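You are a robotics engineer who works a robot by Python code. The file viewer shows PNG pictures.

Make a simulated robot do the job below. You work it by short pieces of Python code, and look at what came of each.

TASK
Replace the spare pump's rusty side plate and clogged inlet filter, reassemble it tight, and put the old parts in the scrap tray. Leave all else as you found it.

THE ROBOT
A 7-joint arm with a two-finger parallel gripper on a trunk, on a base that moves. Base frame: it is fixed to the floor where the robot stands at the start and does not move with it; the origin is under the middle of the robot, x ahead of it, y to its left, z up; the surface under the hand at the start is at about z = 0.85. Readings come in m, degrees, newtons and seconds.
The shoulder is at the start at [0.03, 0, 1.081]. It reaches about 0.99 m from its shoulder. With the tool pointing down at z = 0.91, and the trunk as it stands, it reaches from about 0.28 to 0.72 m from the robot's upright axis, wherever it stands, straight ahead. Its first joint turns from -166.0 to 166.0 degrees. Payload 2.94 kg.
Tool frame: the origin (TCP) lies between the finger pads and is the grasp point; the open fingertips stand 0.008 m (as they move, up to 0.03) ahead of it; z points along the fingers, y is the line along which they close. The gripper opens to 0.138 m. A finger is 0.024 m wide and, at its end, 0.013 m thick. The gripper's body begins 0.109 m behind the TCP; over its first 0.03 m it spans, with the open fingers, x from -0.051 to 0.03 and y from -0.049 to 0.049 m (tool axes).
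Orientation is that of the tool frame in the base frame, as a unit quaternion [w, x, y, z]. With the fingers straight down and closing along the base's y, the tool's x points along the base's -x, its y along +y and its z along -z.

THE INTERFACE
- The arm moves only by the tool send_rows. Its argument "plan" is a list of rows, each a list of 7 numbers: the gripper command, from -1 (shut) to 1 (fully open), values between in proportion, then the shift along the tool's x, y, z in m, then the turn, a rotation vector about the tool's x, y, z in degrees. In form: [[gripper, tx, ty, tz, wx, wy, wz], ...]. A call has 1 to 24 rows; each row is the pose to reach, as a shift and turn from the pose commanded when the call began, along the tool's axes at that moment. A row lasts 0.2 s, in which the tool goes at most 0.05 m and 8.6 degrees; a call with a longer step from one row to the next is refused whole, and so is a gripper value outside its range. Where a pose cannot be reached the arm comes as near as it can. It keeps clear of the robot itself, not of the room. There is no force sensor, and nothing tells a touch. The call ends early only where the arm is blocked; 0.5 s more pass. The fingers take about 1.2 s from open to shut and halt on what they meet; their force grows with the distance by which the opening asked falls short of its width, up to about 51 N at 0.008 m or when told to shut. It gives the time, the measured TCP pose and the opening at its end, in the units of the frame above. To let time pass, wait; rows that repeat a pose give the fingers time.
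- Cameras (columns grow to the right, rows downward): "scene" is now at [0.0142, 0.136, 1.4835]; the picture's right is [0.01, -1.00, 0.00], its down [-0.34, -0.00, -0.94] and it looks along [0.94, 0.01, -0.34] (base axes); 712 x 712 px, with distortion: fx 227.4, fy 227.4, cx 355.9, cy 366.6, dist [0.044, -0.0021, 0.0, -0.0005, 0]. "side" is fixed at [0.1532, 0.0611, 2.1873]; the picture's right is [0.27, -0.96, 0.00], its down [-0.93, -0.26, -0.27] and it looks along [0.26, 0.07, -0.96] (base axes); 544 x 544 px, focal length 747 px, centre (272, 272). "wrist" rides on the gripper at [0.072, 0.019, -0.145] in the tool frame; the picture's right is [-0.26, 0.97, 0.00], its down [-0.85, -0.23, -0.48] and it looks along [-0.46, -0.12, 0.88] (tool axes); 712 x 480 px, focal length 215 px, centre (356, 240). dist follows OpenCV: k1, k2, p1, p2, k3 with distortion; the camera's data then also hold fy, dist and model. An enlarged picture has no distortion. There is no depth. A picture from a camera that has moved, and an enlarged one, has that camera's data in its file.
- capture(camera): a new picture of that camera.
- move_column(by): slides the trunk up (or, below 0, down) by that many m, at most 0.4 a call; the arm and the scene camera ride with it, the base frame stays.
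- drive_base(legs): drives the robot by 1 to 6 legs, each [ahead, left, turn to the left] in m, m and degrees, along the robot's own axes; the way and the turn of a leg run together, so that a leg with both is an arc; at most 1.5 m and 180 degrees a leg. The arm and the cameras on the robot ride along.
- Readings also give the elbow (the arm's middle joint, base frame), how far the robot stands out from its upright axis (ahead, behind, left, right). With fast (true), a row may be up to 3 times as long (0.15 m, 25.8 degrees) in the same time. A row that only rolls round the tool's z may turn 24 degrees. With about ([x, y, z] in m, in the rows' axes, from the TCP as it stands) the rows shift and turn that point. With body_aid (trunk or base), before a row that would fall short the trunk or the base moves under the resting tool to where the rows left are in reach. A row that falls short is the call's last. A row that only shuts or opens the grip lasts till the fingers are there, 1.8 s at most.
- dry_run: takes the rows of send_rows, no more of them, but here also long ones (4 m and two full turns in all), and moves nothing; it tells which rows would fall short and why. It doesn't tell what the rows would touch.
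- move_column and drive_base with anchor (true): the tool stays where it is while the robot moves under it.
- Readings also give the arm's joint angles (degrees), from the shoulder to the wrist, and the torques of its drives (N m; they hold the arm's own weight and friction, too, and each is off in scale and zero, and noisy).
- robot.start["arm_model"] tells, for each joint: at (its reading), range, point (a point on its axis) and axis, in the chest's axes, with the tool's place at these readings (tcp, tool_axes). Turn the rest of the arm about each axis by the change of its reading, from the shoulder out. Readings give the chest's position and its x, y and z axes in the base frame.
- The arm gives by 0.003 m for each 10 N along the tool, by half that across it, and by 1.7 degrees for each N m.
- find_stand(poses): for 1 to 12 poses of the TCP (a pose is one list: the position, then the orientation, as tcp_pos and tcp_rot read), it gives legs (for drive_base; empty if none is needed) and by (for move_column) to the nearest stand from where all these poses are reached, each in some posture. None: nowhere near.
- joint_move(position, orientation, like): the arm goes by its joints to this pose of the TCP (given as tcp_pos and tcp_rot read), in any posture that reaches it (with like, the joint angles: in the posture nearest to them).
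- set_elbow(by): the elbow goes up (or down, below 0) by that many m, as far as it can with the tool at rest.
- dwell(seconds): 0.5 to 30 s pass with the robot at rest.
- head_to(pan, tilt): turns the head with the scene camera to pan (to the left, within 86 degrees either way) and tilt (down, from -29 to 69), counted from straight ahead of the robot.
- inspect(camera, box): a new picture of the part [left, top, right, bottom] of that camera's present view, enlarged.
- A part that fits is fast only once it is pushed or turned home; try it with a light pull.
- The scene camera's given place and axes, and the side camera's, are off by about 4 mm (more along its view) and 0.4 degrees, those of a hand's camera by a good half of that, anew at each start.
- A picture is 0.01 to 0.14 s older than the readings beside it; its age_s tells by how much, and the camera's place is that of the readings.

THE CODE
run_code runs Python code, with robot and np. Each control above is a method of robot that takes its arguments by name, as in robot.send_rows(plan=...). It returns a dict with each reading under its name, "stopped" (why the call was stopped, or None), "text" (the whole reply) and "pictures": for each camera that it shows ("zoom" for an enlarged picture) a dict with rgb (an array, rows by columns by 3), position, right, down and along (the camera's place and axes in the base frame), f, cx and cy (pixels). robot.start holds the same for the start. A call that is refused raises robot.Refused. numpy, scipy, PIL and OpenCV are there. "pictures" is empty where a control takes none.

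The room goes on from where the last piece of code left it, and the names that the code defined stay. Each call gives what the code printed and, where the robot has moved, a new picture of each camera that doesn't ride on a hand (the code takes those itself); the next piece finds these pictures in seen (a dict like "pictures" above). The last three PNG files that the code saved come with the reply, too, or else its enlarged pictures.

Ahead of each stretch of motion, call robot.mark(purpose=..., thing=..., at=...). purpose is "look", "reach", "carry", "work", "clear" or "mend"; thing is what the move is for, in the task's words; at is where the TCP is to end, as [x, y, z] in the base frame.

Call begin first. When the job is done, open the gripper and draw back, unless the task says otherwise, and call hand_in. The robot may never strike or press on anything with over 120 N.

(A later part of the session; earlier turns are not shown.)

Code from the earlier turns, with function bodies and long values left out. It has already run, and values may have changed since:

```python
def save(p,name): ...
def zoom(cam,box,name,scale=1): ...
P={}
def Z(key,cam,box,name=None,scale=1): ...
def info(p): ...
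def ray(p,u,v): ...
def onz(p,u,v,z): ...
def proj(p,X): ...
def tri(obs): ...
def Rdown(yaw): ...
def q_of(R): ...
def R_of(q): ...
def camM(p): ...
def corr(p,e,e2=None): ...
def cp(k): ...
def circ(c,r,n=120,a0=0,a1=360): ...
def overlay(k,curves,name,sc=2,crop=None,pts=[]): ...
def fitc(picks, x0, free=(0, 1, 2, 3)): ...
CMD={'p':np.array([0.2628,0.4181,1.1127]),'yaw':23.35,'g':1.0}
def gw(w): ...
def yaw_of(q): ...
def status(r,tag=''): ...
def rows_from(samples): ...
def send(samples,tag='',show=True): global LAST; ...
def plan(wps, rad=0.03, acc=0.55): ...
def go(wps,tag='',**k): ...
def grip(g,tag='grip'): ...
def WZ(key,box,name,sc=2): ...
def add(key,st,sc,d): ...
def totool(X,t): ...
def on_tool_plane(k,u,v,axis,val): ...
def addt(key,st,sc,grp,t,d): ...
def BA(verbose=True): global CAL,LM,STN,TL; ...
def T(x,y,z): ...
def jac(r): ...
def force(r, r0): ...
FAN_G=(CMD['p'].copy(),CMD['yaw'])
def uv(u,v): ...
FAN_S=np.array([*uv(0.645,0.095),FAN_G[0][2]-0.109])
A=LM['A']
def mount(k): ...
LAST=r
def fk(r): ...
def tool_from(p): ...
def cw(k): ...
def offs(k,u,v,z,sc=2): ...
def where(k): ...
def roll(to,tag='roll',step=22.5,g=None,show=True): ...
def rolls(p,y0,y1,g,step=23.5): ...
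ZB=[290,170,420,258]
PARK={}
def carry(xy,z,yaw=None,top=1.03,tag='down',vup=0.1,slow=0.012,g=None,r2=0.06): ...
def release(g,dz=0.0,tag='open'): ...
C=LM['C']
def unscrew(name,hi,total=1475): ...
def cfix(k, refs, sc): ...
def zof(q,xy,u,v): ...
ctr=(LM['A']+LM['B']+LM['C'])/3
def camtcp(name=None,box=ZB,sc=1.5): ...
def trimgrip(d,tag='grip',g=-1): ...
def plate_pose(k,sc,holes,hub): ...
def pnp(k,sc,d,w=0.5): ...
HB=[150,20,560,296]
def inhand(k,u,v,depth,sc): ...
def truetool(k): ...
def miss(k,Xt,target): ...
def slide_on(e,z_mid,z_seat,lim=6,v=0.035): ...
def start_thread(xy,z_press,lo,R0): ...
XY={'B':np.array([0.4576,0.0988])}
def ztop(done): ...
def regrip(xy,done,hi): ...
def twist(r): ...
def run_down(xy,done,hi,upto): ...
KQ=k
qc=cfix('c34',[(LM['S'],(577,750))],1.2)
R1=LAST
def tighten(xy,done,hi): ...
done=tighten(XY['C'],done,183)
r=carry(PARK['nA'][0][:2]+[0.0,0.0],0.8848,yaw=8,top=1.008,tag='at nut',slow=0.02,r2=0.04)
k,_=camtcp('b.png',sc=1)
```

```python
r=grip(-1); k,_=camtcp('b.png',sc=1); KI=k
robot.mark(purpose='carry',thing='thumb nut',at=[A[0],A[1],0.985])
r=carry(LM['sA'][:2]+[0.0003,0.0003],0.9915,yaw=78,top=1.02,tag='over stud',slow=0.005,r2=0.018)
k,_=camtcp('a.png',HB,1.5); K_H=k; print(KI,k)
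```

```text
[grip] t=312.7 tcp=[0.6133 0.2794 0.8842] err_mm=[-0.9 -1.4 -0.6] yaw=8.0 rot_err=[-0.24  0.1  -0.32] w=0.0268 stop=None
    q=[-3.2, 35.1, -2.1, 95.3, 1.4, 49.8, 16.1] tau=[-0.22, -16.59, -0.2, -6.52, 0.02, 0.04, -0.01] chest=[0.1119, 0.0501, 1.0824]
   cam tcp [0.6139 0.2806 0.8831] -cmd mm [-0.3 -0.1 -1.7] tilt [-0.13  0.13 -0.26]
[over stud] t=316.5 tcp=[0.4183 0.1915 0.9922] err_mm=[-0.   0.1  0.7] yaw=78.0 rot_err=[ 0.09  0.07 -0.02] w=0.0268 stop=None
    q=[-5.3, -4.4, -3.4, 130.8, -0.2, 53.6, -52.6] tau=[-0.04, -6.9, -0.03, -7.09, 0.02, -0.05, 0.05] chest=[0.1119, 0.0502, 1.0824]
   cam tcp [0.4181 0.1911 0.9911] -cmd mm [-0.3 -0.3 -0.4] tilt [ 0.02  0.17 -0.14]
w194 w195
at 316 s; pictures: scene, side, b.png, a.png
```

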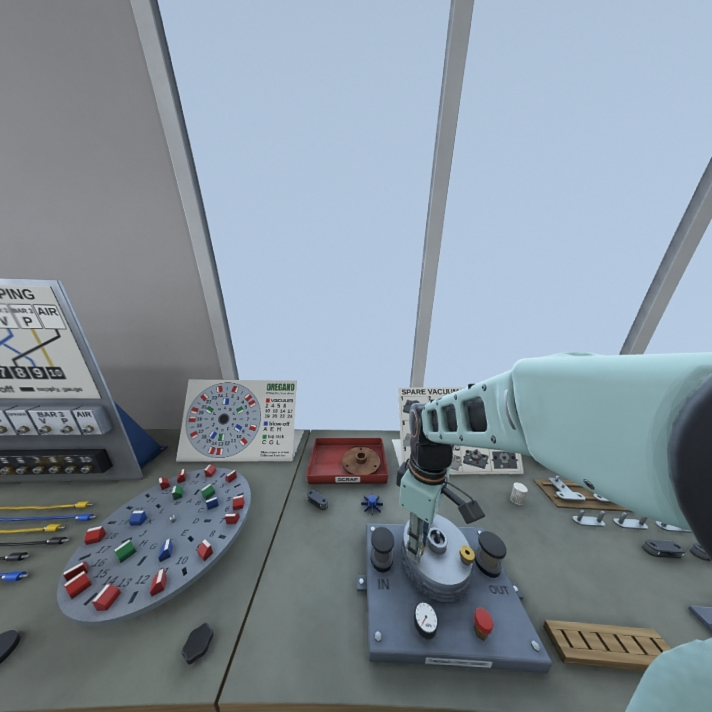

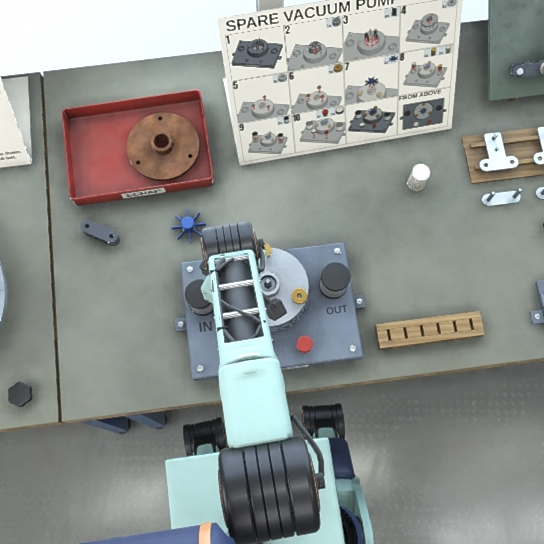

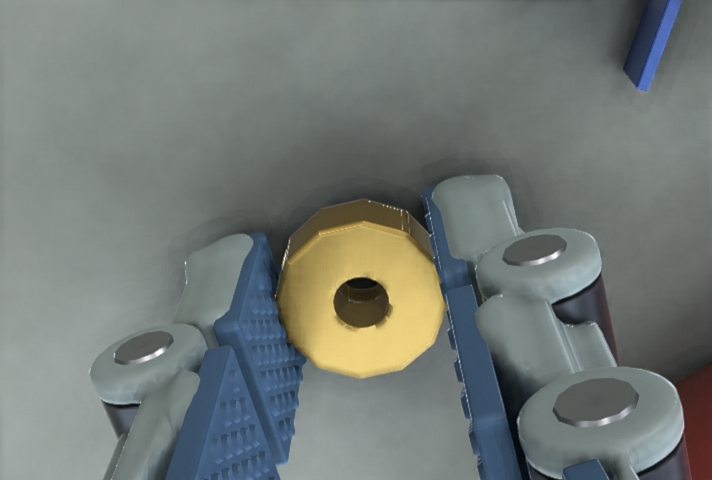

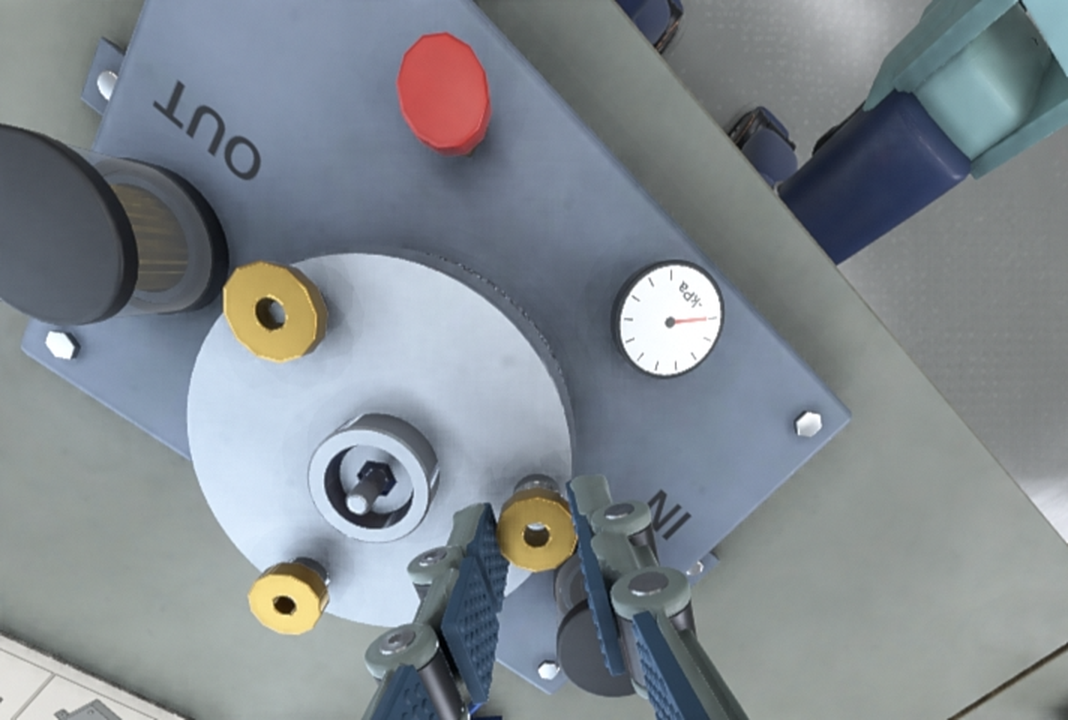

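```python
pnp(K_H,1.5,dict(bBR=(59.5,345),S=(356,503),G=(670,322),bFL=(809,424),bBL=(547,671),B=(270,313),C=(284,604.5)))
Xt=inhand(KI,361.5,302.5,0.0178,1); e=miss(K_H,Xt+[0,0,0.0148],LM['sA'])
assert np.hypot(*e[:2])<0.003
robot.mark(purpose='work',thing='thumb nut',at=[A[0],A[1],0.98])
R0=LAST; tg=CMD['p'][:2]+e[:2]*0.9
r=go([dict(p=[*tg,0.9900],v=0.02,r=0.001),dict(p=[*tg,0.9822],v=0.02)],'on tip'); F=force(r,R0)
k,t=camtcp()
assert (t[2]+r['tcp_pos'][2])/2<0.9855
XY['A']=np.array([0.4181,0.1915])
p=np.array([*XY['A'],0.9817]); y0=CMD['yaw']
r=send([(p,y0-7,-1)]+rolls(p,y0-7,-142,-1),'start thread'); force(r,R0); z1=r['tcp_pos'][2]; done=y0+142
r=send([(p+[0,0,0.0025],-142,-1),(p+[0,0,0.005],-142,-1)],'light pull'); F=force(r,R0); print('moved',r['tcp_pos'][2]-z1)
assert abs(r['tcp_pos'][2]-z1)<0.0007 and F[2]>3
done=run_down(XY['A'],done,188,1210)
assert done>1205
done=tighten(XY['A'],done,188)
k,_=camtcp('a.png',sc=1)
```

```text
pnp [0.4 1.1 0.7] res 0.81
   in hand mm [ 0.8 -0.  17.8]
   tool [0.4183 0.1925 0.991 ] -cmd [ 0.   1.1 -0.5] target - part mm [-0.1 -0.6 -5.9]
[on tip] t=317.3 tcp=[0.4167 0.1909 0.984 ] err_mm=[-1.5  0.   1.8] yaw=78.0 rot_err=[ 0.05  0.48 -0.34] w=0.0268 stop=None
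    q=[-5.1, -3.6, -3.5, 131.3, 0.1, 52.6, -53.0] tau=[0.25, -4.36, -0.59, -6.29, -0.74, -0.88, 0.05] chest=[0.1112, 0.0501, 1.0825]
    F [ 4.2 -0.4 -8.2] M [-0.34  0.01  0.02]
   cam tcp [0.4162 0.19   0.9841] -cmd mm [-2.  -0.8  1.9] tilt [ 0.07  0.42 -0.19]
[start thread] t=320.1 tcp=[0.4173 0.1912 0.9825] err_mm=[-0.8 -0.3  0.8] yaw=-142.0 rot_err=[-0.15  0.07 -0.19] w=0.0268 stop=None
    q=[4.2, -3.7, 6.0, 131.5, 0.3, 52.3, 166.9] tau=[-1.01, -5.66, 0.42, -7.27, 0.5, -0.74, 0.08] chest=[0.1116, 0.0498, 1.0824]
    F [ 1.8  3.2 -4. ] M [-0.05  0.11 -0.03]
[light pull] t=320.5 tcp=[0.4173 0.1912 0.9825] err_mm=[-0.8 -0.3 -4.2] yaw=-142.0 rot_err=[-0.15  0.07 -0.19] w=0.0268 stop=None
    q=[4.2, -3.9, 6.0, 131.6, 0.2, 52.4, 167.0] tau=[-0.89, -9.5, 0.65, -9.4, 0.6, 0.23, 0.04] chest=[0.1112, 0.0495, 1.0801]
    F [-1.9  1.9  9.1] M [0.03 0.05 0.01]
moved 0.0
[regrip] t=325.6 tcp=[0.4166 0.1902 0.9854] err_mm=[-1.5 -1.3  0.1] yaw=188.0 rot_err=[ 0.12 -0.11 -0.09] w=0.0268 stop=None
    q=[-10.8, -4.1, -8.7, 131.6, -0.7, 52.3, -162.1] tau=[-0.91, -6.33, 0.83, -7.15, 0.62, -0.19, -0.01] chest=[0.1108, 0.0493, 1.0804]
[screw] t=329.1 tcp=[0.4171 0.1908 0.9835] err_mm=[-1.  -0.7 -0.8] yaw=-142.0 rot_err=[-0.04  0.11 -0.3 ] w=0.0268 stop=None
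    q=[5.0, -3.8, 6.5, 131.5, 0.7, 52.4, 166.5] tau=[-0.18, -6.76, -0.02, -6.47, 0.24, -0.05, 0.06] chest=[0.1108, 0.0495, 1.0804]
    F [-0.5 -2.7 -0.1] M [ 0.17 -0.2  -0.07]
   turned 550.0 twist (np.float64(-0.29632833977672185), 0.06)
[regrip] t=333.7 tcp=[0.4184 0.1911 0.9841] err_mm=[ 0.3 -0.4 -0.1] yaw=188.0 rot_err=[-0.36  0.2  -0.32] w=0.0268 stop=None
    q=[-9.3, -3.8, -7.0, 131.4, -0.9, 52.6, -161.6] tau=[-0.95, -6.63, 0.89, -7.1, 0.59, -0.33, 0.05] chest=[0.1107, 0.0493, 1.0803]
[screw] t=337.1 tcp=[0.4177 0.1903 0.9812] err_mm=[-0.4 -1.2 -2. ] yaw=-142.0 rot_err=[-0.07 -0.15 -0.3 ] w=0.0268 stop=None
    q=[5.6, -4.0, 7.3, 131.9, 0.4, 52.0, 167.0] tau=[-0.99, -6.37, 0.69, -7.11, 0.59, -0.23, 0.09] chest=[0.1108, 0.0493, 1.0804]
    F [ 0.2 -0.2 -0. ] M [-0.02  0.11 -0.04]
   turned 880.0 twist (np.float64(-0.29632824092603016), 0.09)
[regrip] t=341.8 tcp=[0.4189 0.1919 0.9836] err_mm=[0.8 0.4 0.6] yaw=188.0 rot_err=[ 0.12 -0.11  0.02] w=0.0265 stop=None
    q=[-8.9, -3.9, -6.9, 131.6, -0.6, 52.1, -162.6] tau=[-0.77, -6.89, 0.64, -6.82, 0.42, -0.05, 0.02] chest=[0.1108, 0.0494, 1.0803]
[screw] t=345.3 tcp=[0.4179 0.191  0.982 ] err_mm=[-0.2 -0.5 -0. ] yaw=-142.0 rot_err=[ 0.15 -0.07 -0.3 ] w=0.0265 stop=None
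    q=[5.7, -3.9, 7.2, 131.8, 0.7, 51.9, 166.5] tau=[-0.24, -6.24, -0.01, -5.71, 0.22, 0.62, 0.0] chest=[0.111, 0.0496, 1.0804]
    F [-1.1 -2.4 -0.6] M [0.12 0.19 0.01]
   turned 1210.0 twist (np.float64(-0.29632824092603016), 0.0)
[regrip] t=349.9 tcp=[0.4182 0.1908 0.9815] err_mm=[ 0.1 -0.7 -0.4] yaw=188.0 rot_err=[-0.   -0.    0.15] w=0.0256 stop=None
    q=[-8.3, -3.6, -6.3, 131.6, -0.6, 52.0, -162.4] tau=[-0.71, -6.76, 0.43, -6.91, 0.6, -0.32, 0.0] chest=[0.1108, 0.0493, 1.0803]
1448 (np.float64(0.4577214210975378), 0.24) 0.0256
1470 -72 (np.float64(0.9646029886594767), 0.69) 0.0258
[] t=353.2 tcp=[0.4174 0.1923 0.9813] err_mm=[-0.7  0.8 -0.1] yaw=-72.0 rot_err=[-0.19  0.13  0.96] w=0.0258 stop=None
    q=[2.4, -3.4, 4.3, 131.6, 0.3, 52.1, 95.9] tau=[0.56, -7.84, -0.66, -8.58, 0.54, -0.79, 0.69] chest=[0.1108, 0.0497, 1.0818]
   cam tcp [0.4187 0.1911 0.9814] -cmd mm [ 0.6 -0.4  0. ] tilt [-0.12  0.27  1.08]
at 353 s; pictures: scene, side, a.png
```

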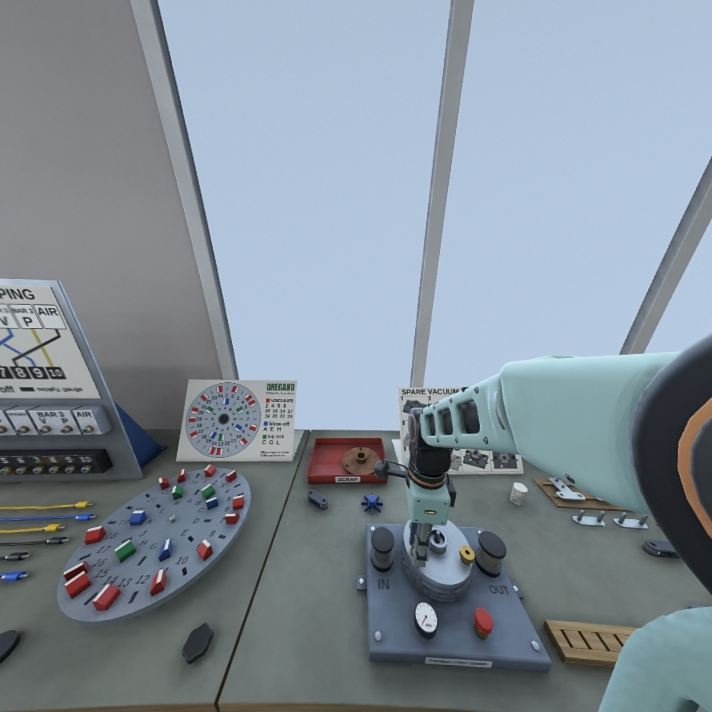

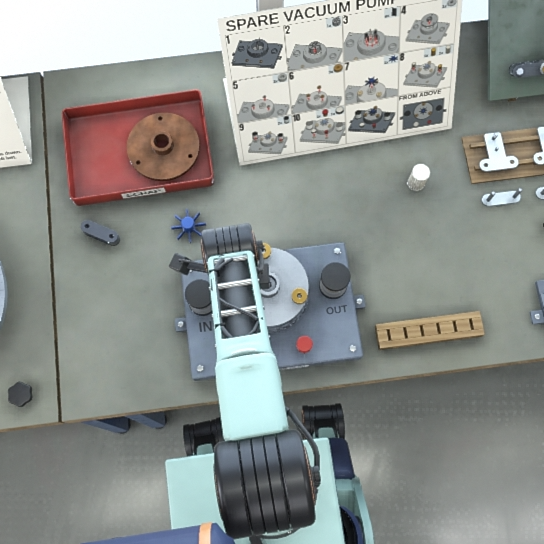

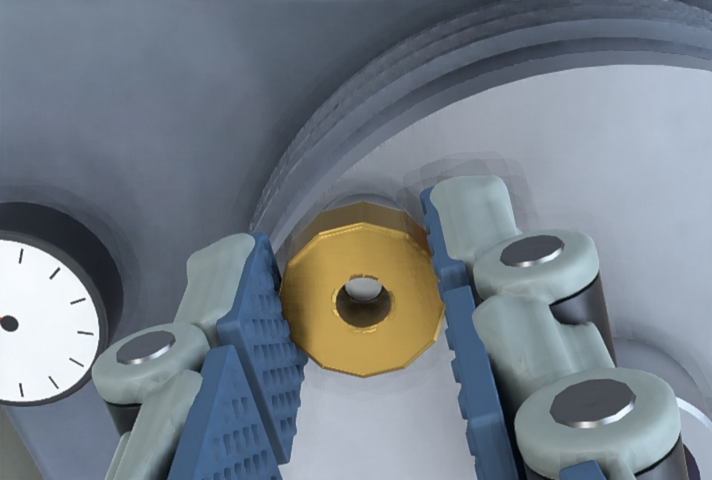

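```python
r=send([(CMD['p'].copy(),CMD['yaw']-7,-1)],'snug'); print(twist(r))
robot.mark(purpose='clear',thing='thumb nut',at=[A[0],A[1],1.01])
r=release(gw(0.039))
robot.mark(purpose='reach',thing='fan',at=FAN_S.tolist())
r=carry(FAN_S[:2]+[0.0,-0.0003],0.8945,yaw=-22,top=1.012,tag='at fan',slow=0.02,r2=0.04)
k,_=camtcp('b.png',sc=1); print(k)
```

```text
[snug] t=353.7 tcp=[0.4174 0.1925 0.9814] err_mm=[-0.7  1.   0. ] yaw=-79.0 rot_err=[-0.18  0.15  0.93] w=0.0265 stop=None
    q=[2.7, -3.4, 4.6, 131.6, 0.3, 52.0, 103.0] tau=[1.18, -6.53, -1.33, -7.71, 0.07, -1.01, 0.56] chest=[0.1107, 0.0499, 1.0819]
(np.float64(0.9289729646447089), 0.56)
[open] t=354.7 tcp=[0.4182 0.1916 0.9812] err_mm=[ 0.1  0.1 -0.2] yaw=-79.0 rot_err=[ 0.18 -0.15 -0.29] w=0.0395 stop=None
    q=[2.9, -3.8, 4.5, 131.9, 0.4, 51.6, 103.8] tau=[-0.4, -7.21, 0.04, -6.31, -0.05, -0.11, 0.04] chest=[0.1109, 0.0498, 1.0819]
[at fan] t=357.9 tcp=[0.5564 0.3372 0.8961] err_mm=[-1.  -0.7  1.6] yaw=-22.0 rot_err=[-0.27 -0.18 -0.26] w=0.0395 stop=None
    q=[-6.4, 31.2, 5.2, 100.1, -3.9, 48.9, 59.0] tau=[-0.49, -15.76, 0.27, -6.29, 0.02, -0.1, 0.02] chest=[0.1109, 0.0499, 1.0819]
   cam tcp [0.5585 0.3374 0.8959] -cmd mm [ 1.1 -0.5  1.4] tilt [-0.16 -0.08 -0.31]
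w198
at 358 s; pictures: scene, side, b.png
```

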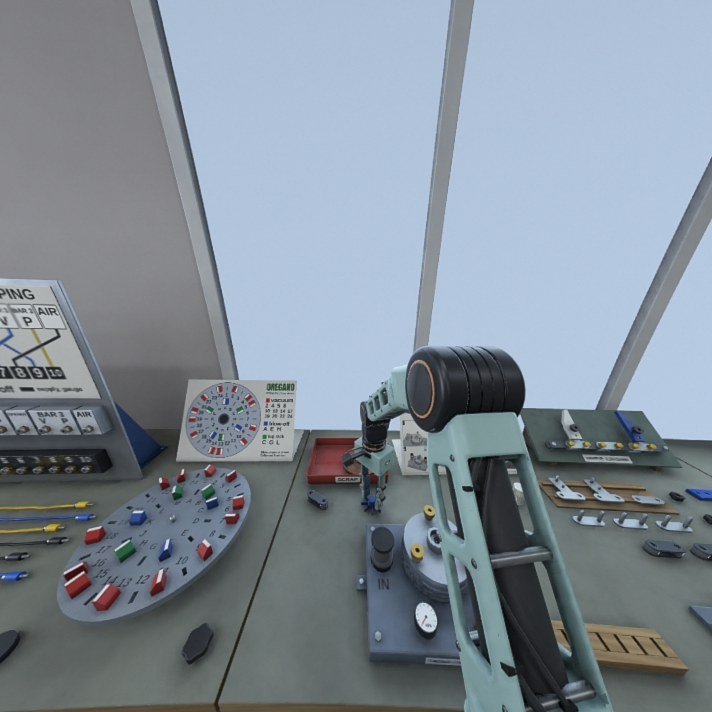

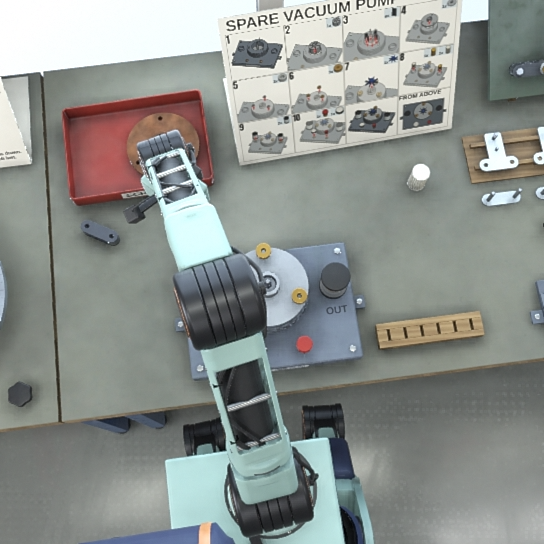

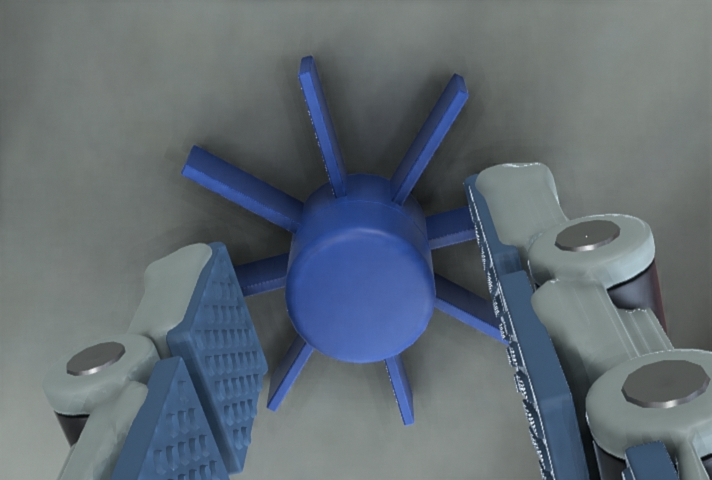

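```python
d=offs('w198',360,299.5,0.8755,1)
p=CMD['p']+[d[0]*0.8,d[1]*0.8,-0.0015]
r=send([(p,-22,CMD['g']),(p,-22,-1)],'grip'); k,_=camtcp('b.png',[270,150,450,271],1.5); KI=k
robot.mark(purpose='carry',thing='fan',at=[ctr[0],ctr[1],1.003])
r=carry(LM['S'][:2]+[0.0,0.0003],1.0185,top=1.035,tag='over shaft',slow=0.005,r2=0.014)
k,_=camtcp('a.png',HB,1.5); K_H=k; print(KI,k)
```

```text
target [0.5581 0.337  0.8755] tool [0.5585 0.3374 0.8959] world off mm [ -0.4  -0.4 -20.4] tool frame [ 0.2 -0.5 20.4]
[grip] t=358.8 tcp=[0.5566 0.3364 0.8939] err_mm=[-0.5 -1.2  0.9] yaw=-22.0 rot_err=[-0.27 -0.18 -0.26] w=0.0239 stop=None
    q=[-6.3, 31.3, 5.2, 100.1, -3.9, 48.7, 58.9] tau=[-0.39, -15.02, 0.49, -6.14, 0.09, -0.07, 0.01] chest=[0.1109, 0.0498, 1.0819]
   cam tcp [0.5571 0.3374 0.894 ] -cmd mm [ 0.  -0.2  1. ] tilt [-0.16 -0.14 -0.22]
[over shaft] t=361.2 tcp=[0.4641 0.1556 1.0189] err_mm=[-0.4 -0.9  0.4] yaw=-22.0 rot_err=[-0.27 -0.18 -0.26] w=0.0239 stop=None
    q=[5.1, -2.0, -1.6, 123.1, -0.3, 58.9, 38.9] tau=[-0.5, -8.08, -0.16, -6.96, 0.07, -0.1, 0.0] chest=[0.111, 0.0498, 1.0819]
   cam tcp [0.4653 0.1557 1.019 ] -cmd mm [ 0.7 -0.8  0.5] tilt [-0.22 -0.11 -0.34]
w199 w200
at 361 s; pictures: scene, side, b.png, a.png
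```

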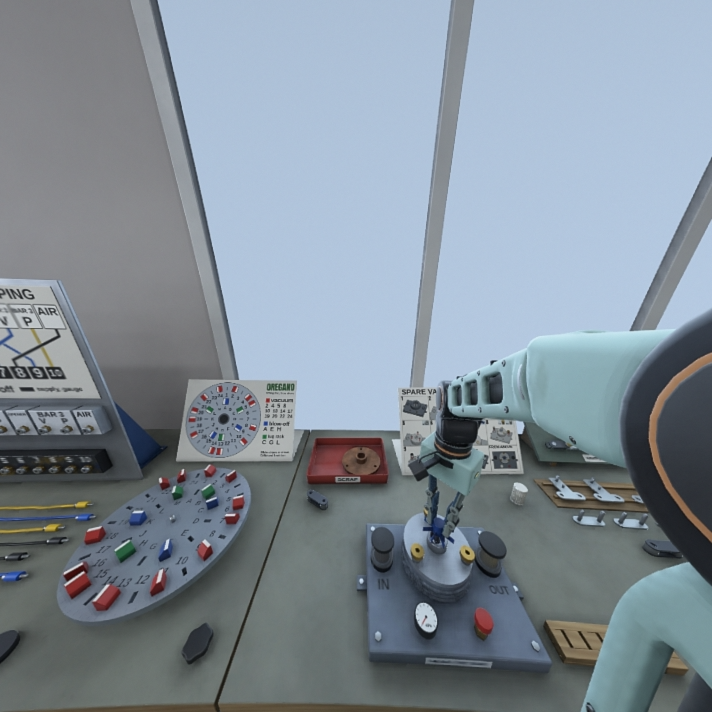

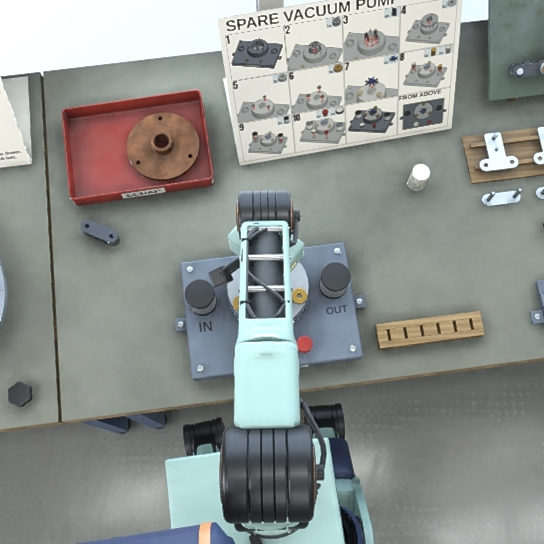

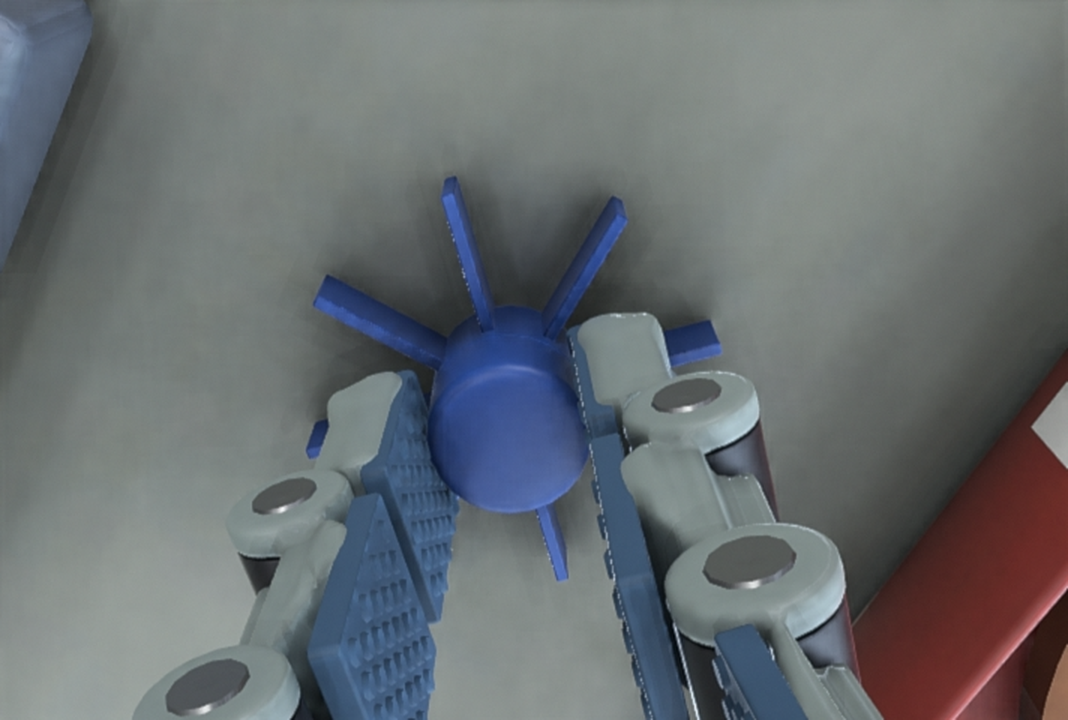

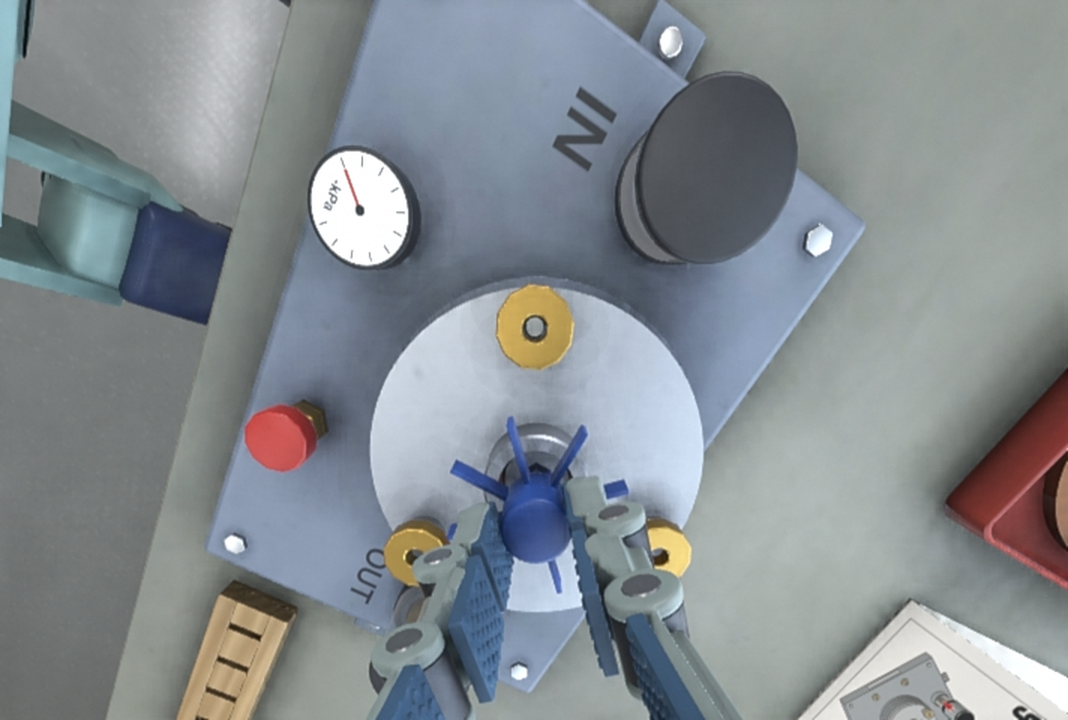

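```python
print(CMD)
r=pnp(K_H,1.5,{'G':(360,210),'bBL':(819.5,239),'bFR':(233,543.5),'bBR':(519,672),'A':(535,327.5),'tL':(671,41)})
print(r)
Xt=inhand(KI,509,440,0.0185,1.5); print(Xt)
e=miss(K_H,Xt+np.array([0,0,0.0245]),LM['S']); print(e)
```

```text
{'p': array([0.46451468, 0.15646881, 1.0185    ]), 'yaw': -22.0, 'g': -1.0}
   pnp [-0.   0.3 -0. ] res 0.88
None
   in hand mm [ 1.9  0.1 18.5]
[1.88449381e-03 5.40101398e-05 1.85000000e-02]
   tool [0.4655 0.1557 1.0191] -cmd [ 1.  -0.7  0.6] target - part mm [ 0.7 -0.2 -5.4]
[ 0.00069928 -0.00021258 -0.00537082]
at 361 s; pictures: none, as the robot has not moved
```

```python
robot.mark(purpose='carry',thing='fan',at=[0.465,0.1563,1.003])
R_FAN=LAST
ok=slide_on(e,1.0095,1.0035,lim=10)
print(ok,CMD)
k,t=camtcp('fan_on',HB,1.0)
```

```text
[start] t=362.1 tcp=[0.4656 0.1558 1.01  ] err_mm=[ 0.5 -0.5  0.5] yaw=-22.0 rot_err=[-0.27 -0.18 -0.26] w=0.0239 stop=None
    q=[5.1, -1.5, -1.7, 124.1, -0.3, 57.3, 38.9] tau=[-0.21, -7.42, -0.05, -7.05, 0.05, -0.09, -0.03] chest=[0.1109, 0.0498, 1.0819]
    F [ 0.8  0.1 -0.7] M [-0.03  0.21  0.03]
[seat] t=362.7 tcp=[0.4642 0.1563 1.0043] err_mm=[-0.9  0.   0.8] yaw=-22.0 rot_err=[-0.27 -0.18 -0.26] w=0.0239 stop=None
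    q=[5.1, -1.0, -1.7, 124.6, -0.3, 56.3, 38.9] tau=[-0.25, -7.66, -0.15, -6.23, 0.06, -0.03, -0.04] chest=[0.1109, 0.0498, 1.0819]
    F [-0.5 -0.4 -1.6] M [ 0.09 -0.05  0.04]
True {'p': array([0.46514404, 0.15627749, 1.0035    ]), 'yaw': -22.0, 'g': -1.0}
Traceback (most recent call last):
  File "code79", line 5, in <module>
    k,t=camtcp('fan_on',HB,1.0)
        ~~~~~~^^^^^^^^^^^^^^^^^
  File "code43", line 3, in camtcp
    cnt[0]+=1; k=f'w{cnt[0]}'; WZ(k,box,name,sc); where(k); return k,tool_from(P[k])[0]
                               ~~^^^^^^^^^^^^^^^
  File "code14", line 5, in WZ
    p=Z(key,'wrist',box,name,sc); p['tcp']=(LAST['tcp_pos'],LAST['tcp_rot'],LAST['grip_width']); return p
  File "code4", line 8, in Z
    im.save(name)
    ~~~~~~~^^^^^^
ValueError: unknown file extension:
at 363 s; pictures: scene, side, 418_zoom.png
```

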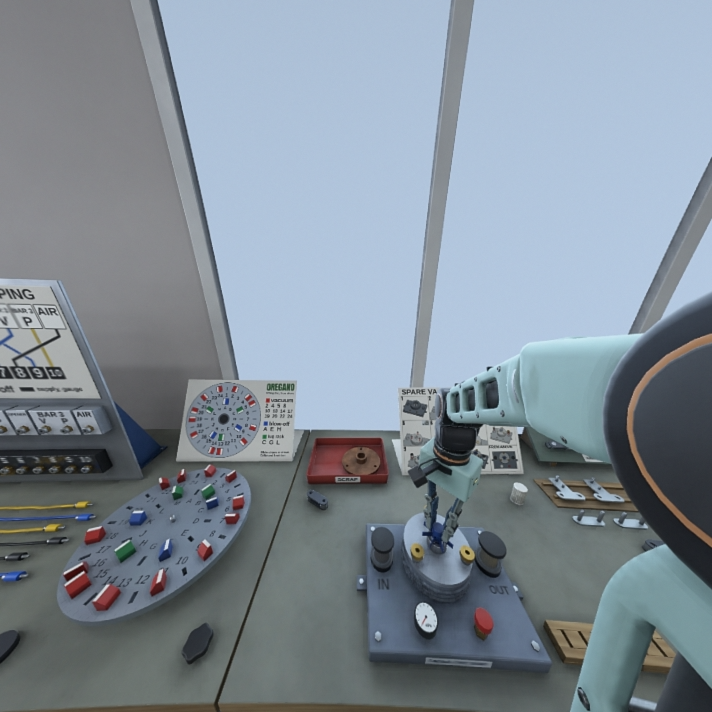

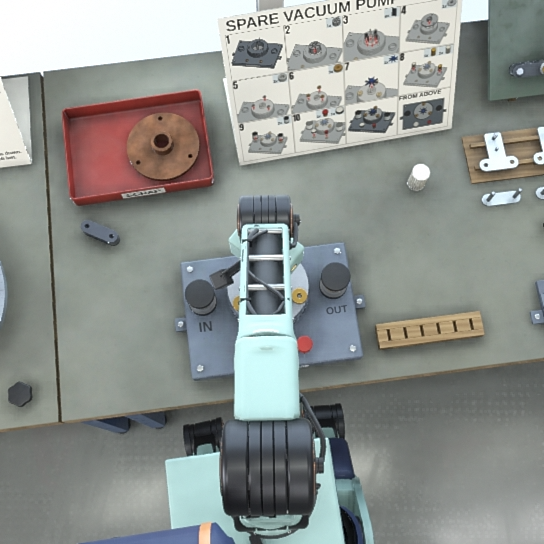

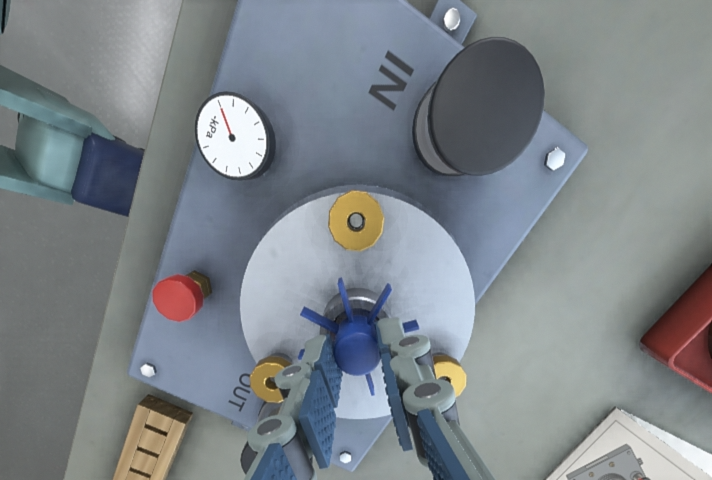

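```python
robot.mark(purpose='work',thing='fan',at=[0.465,0.1563,0.997])
p=CMD['p'].copy()
r=go([dict(p=[p[0],p[1],0.9965],v=0.02)],'press'); F=force(r,R_FAN)
k,t=camtcp('fan_on.png',ZB,1.5)
Xt2=inhand(k,509,440,0.0185,1.5)
```

```text
[press] t=363.3 tcp=[0.4651 0.155  1.0042] err_mm=[-0.  -1.3  7.7] yaw=-22.0 rot_err=[-0.29 -0.29 -0.26] w=0.0239 stop=None
    q=[5.1, -0.7, -1.6, 124.6, -0.4, 56.0, 39.0] tau=[-0.87, -1.85, 0.39, -2.4, 0.57, -0.55, 0.06] chest=[0.11, 0.0482, 1.0818]
    F [  1.7   2.3 -17.9] M [ 0.02  0.16 -0.06]
   cam tcp [0.4654 0.1565 1.0038] -cmd mm [0.3 0.2 7.3] tilt [-0.17 -0.2  -0.19]
   in hand mm [ 2.9 -3.  18.5]
at 363 s; pictures: scene, side, fan_on.png
```

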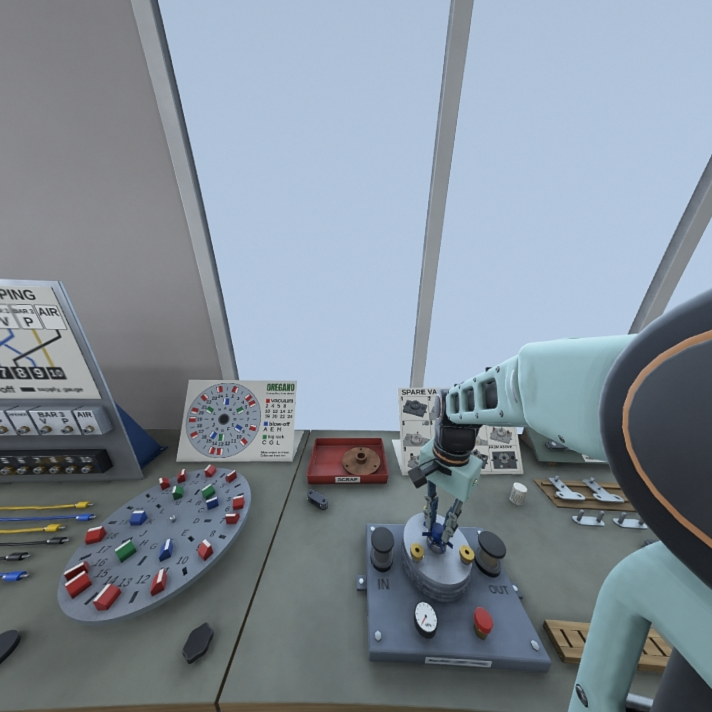

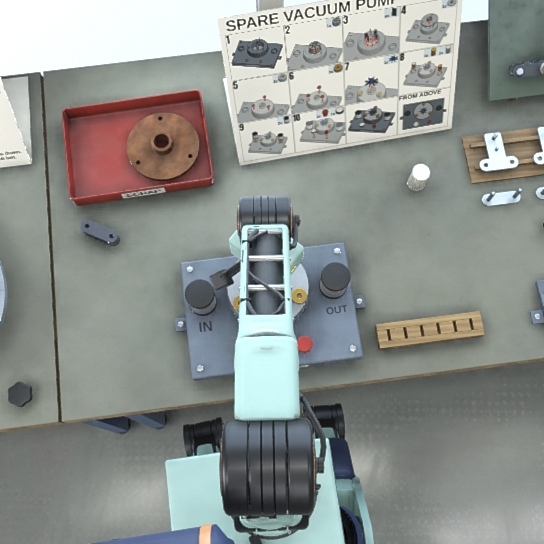

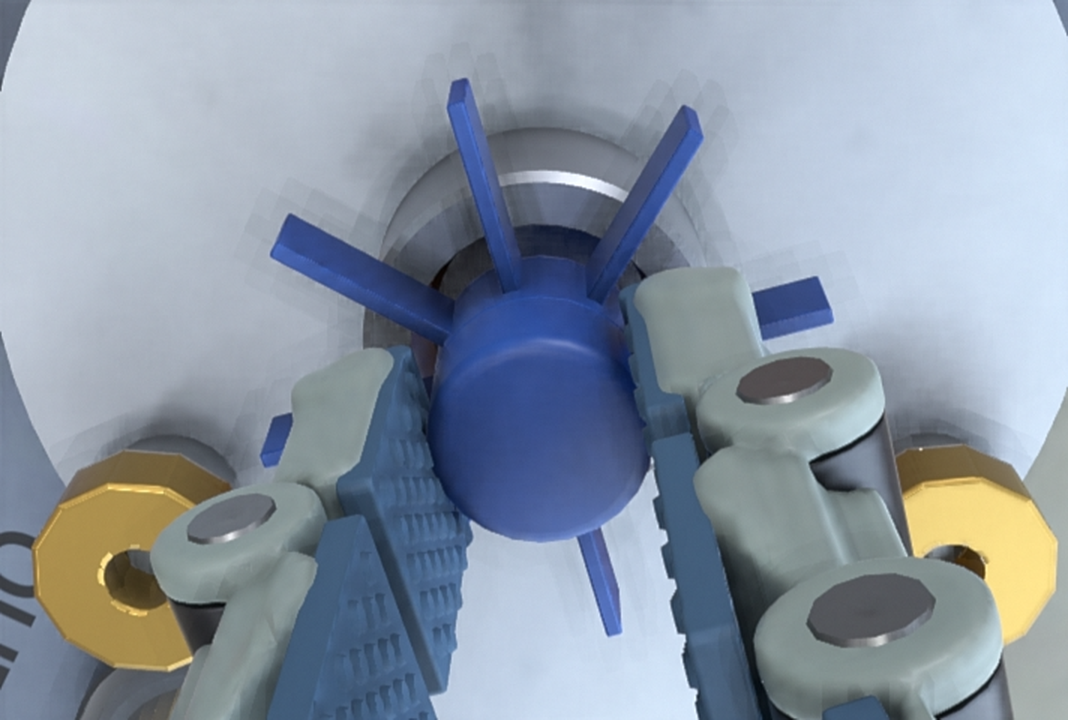

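```python
p=CMD['p'].copy()
r=go([dict(p=[p[0],p[1],0.9905],v=0.02)],'press'); F=force(r,R_FAN)
k2,t2=camtcp('fan_on.png',ZB,1.0)
print(FAN_G if 'FAN_G' in globals() else None)
```

```text
[press] t=364.0 tcp=[0.4651 0.1549 1.0042] err_mm=[-0.  -1.4 13.7] yaw=-22.0 rot_err=[-0.18 -0.32 -0.26] w=0.0239 stop=None
    q=[5.2, -0.6, -1.7, 124.6, -0.3, 55.9, 38.9] tau=[-0.28, 2.41, -0.01, 1.22, 0.09, -1.34, 0.0] chest=[0.11, 0.0477, 1.0812]
    F [  4.1   1.2 -32.5] M [ 0.02 -0.09  0.  ]
   cam tcp [0.4653 0.1564 1.0038] -cmd mm [ 0.2  0.2 13.3] tilt [-0.11 -0.3  -0.19]
(array([0.4623, 0.1562, 1.0028]), -22.0)
at 364 s; pictures: scene, side, fan_on.png
```

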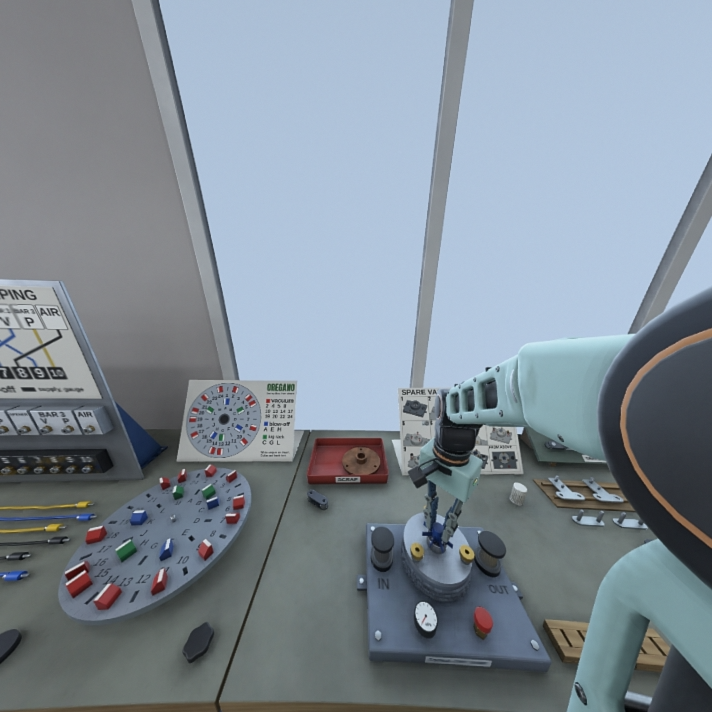

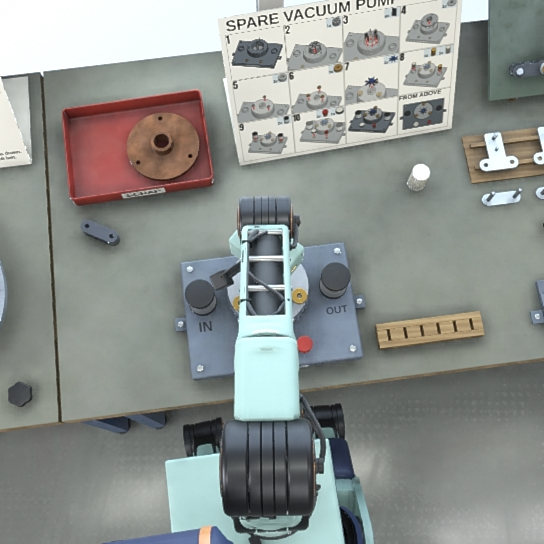

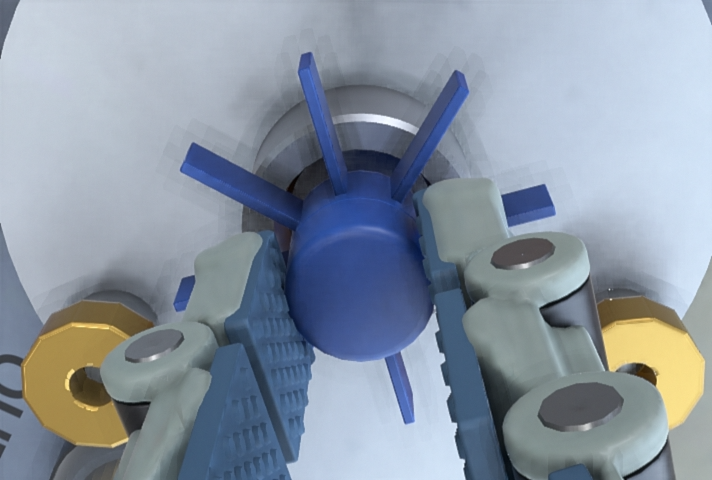

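```python
robot.mark(purpose='work',thing='fan',at=[0.465,0.1563,1.0058])
r=go([dict(p=[p[0],p[1],1.0058],v=0.03)],'pull'); F=force(r,R_FAN)
k3,t3=camtcp(None,ZB,1.0)
def shift(k1,k2,box):
    import cv2
    a=cv2.cvtColor(P[k1]['rgb'],cv2.COLOR_RGB2GRAY).astype(np.float32); b=cv2.cvtColor(P[k2]['rgb'],cv2.COLOR_RGB2GRAY).astype(np.float32)
    x0,y0,x1,y1=box; T=a[y0:y1,x0:x1]; m=20
    S=b[max(y0-m,0):y1+m,max(x0-m,0):x1+m]; res=cv2.matchTemplate(S,T,cv2.TM_CCOEFF_NORMED); _,mx,_,l=cv2.minMaxLoc(res)
    def sub(v): return 0.5*(v[0]-v[2])/(v[0]-2*v[1]+v[2])
    dx=l[0]+(sub(res[l[1],l[0]-1:l[0]+2]) if 0<l[0]<res.shape[1]-1 else 0)-(x0-max(x0-m,0)); dy=l[1]+(sub(res[l[1]-1:l[1]+2,l[0]]) if 0<l[1]<res.shape[0]-1 else 0)-(y0-max(y0-m,0))
    return round(float(dx),2),round(float(dy),2),round(mx,3)
print(P[k3]['rgb'].shape)
for nm,b in dict(nutL=(25,310,100,440),nutR=(650,310,700,430),boss=(325,75,420,135),fan=(175,135,260,200),knob=(300,200,420,360)).items(): print(nm,shift(k2,k3,b))
```

```text
[pull] t=364.9 tcp=[0.4652 0.155  1.0042] err_mm=[ 0.1 -1.3 -1.6] yaw=-22.0 rot_err=[-0.13 -0.09 -0.37] w=0.0239 stop=None
    q=[5.1, -1.0, -1.7, 124.7, -0.3, 56.2, 38.9] tau=[-0.42, -9.17, 0.06, -9.35, 0.09, -0.68, 0.02] chest=[0.1114, 0.0489, 1.0812]
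    F [2.7 1.1 3.8] M [-0.1   0.16 -0.02]
   cam tcp [0.4654 0.1565 1.0038] -cmd mm [ 0.2  0.2 -2. ] tilt [-0.18 -0.16 -0.19]
(480, 712, 3)
nutL (0.13, -0.23, 0.992)
nutR (0.07, 0.21, 0.997)
boss (0.06, -0.03, 0.999)
fan (-0.01, 0.01, 0.999)
knob (-0.03, 0.0, 0.998)
at 365 s; pictures: scene, side, 427_zoom.png
```

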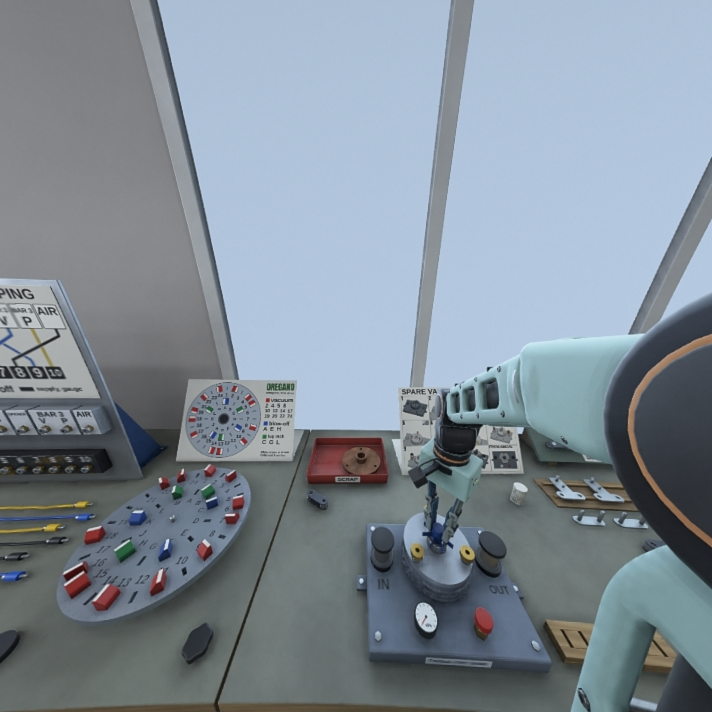

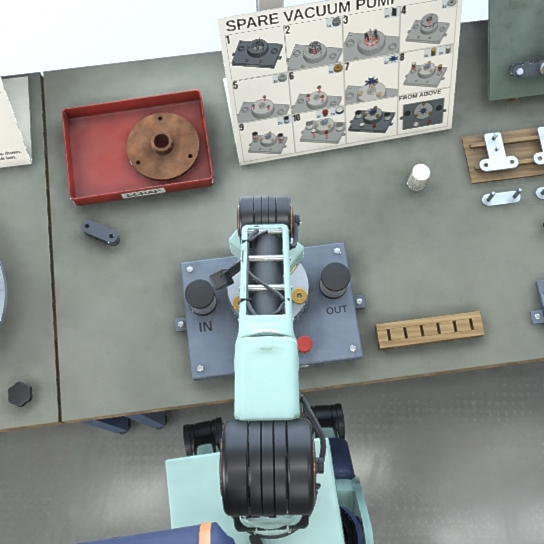

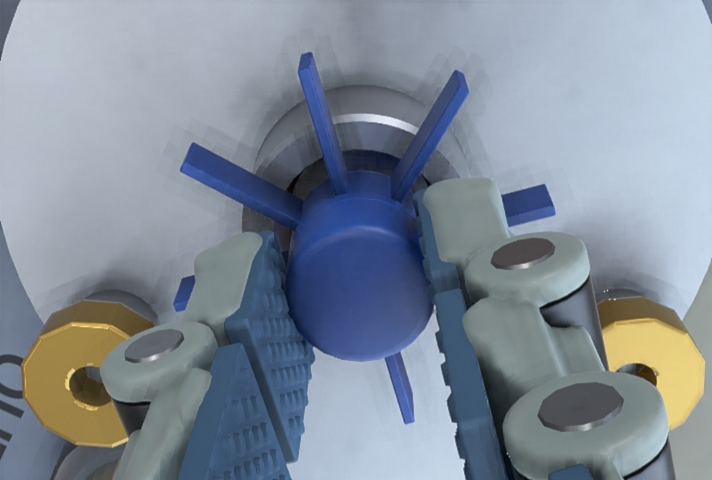

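```python
Z('s_sheet9','side',[236,92,346,166],'a.png',1.5)
Z('c_jar','scene',[355,515,415,585],'b.png',1.2)
WZ('w_jar',[360,25,490,135],'c.png',1.3)
```

```text
at 365 s; pictures: a.png, b.png, c.png
```

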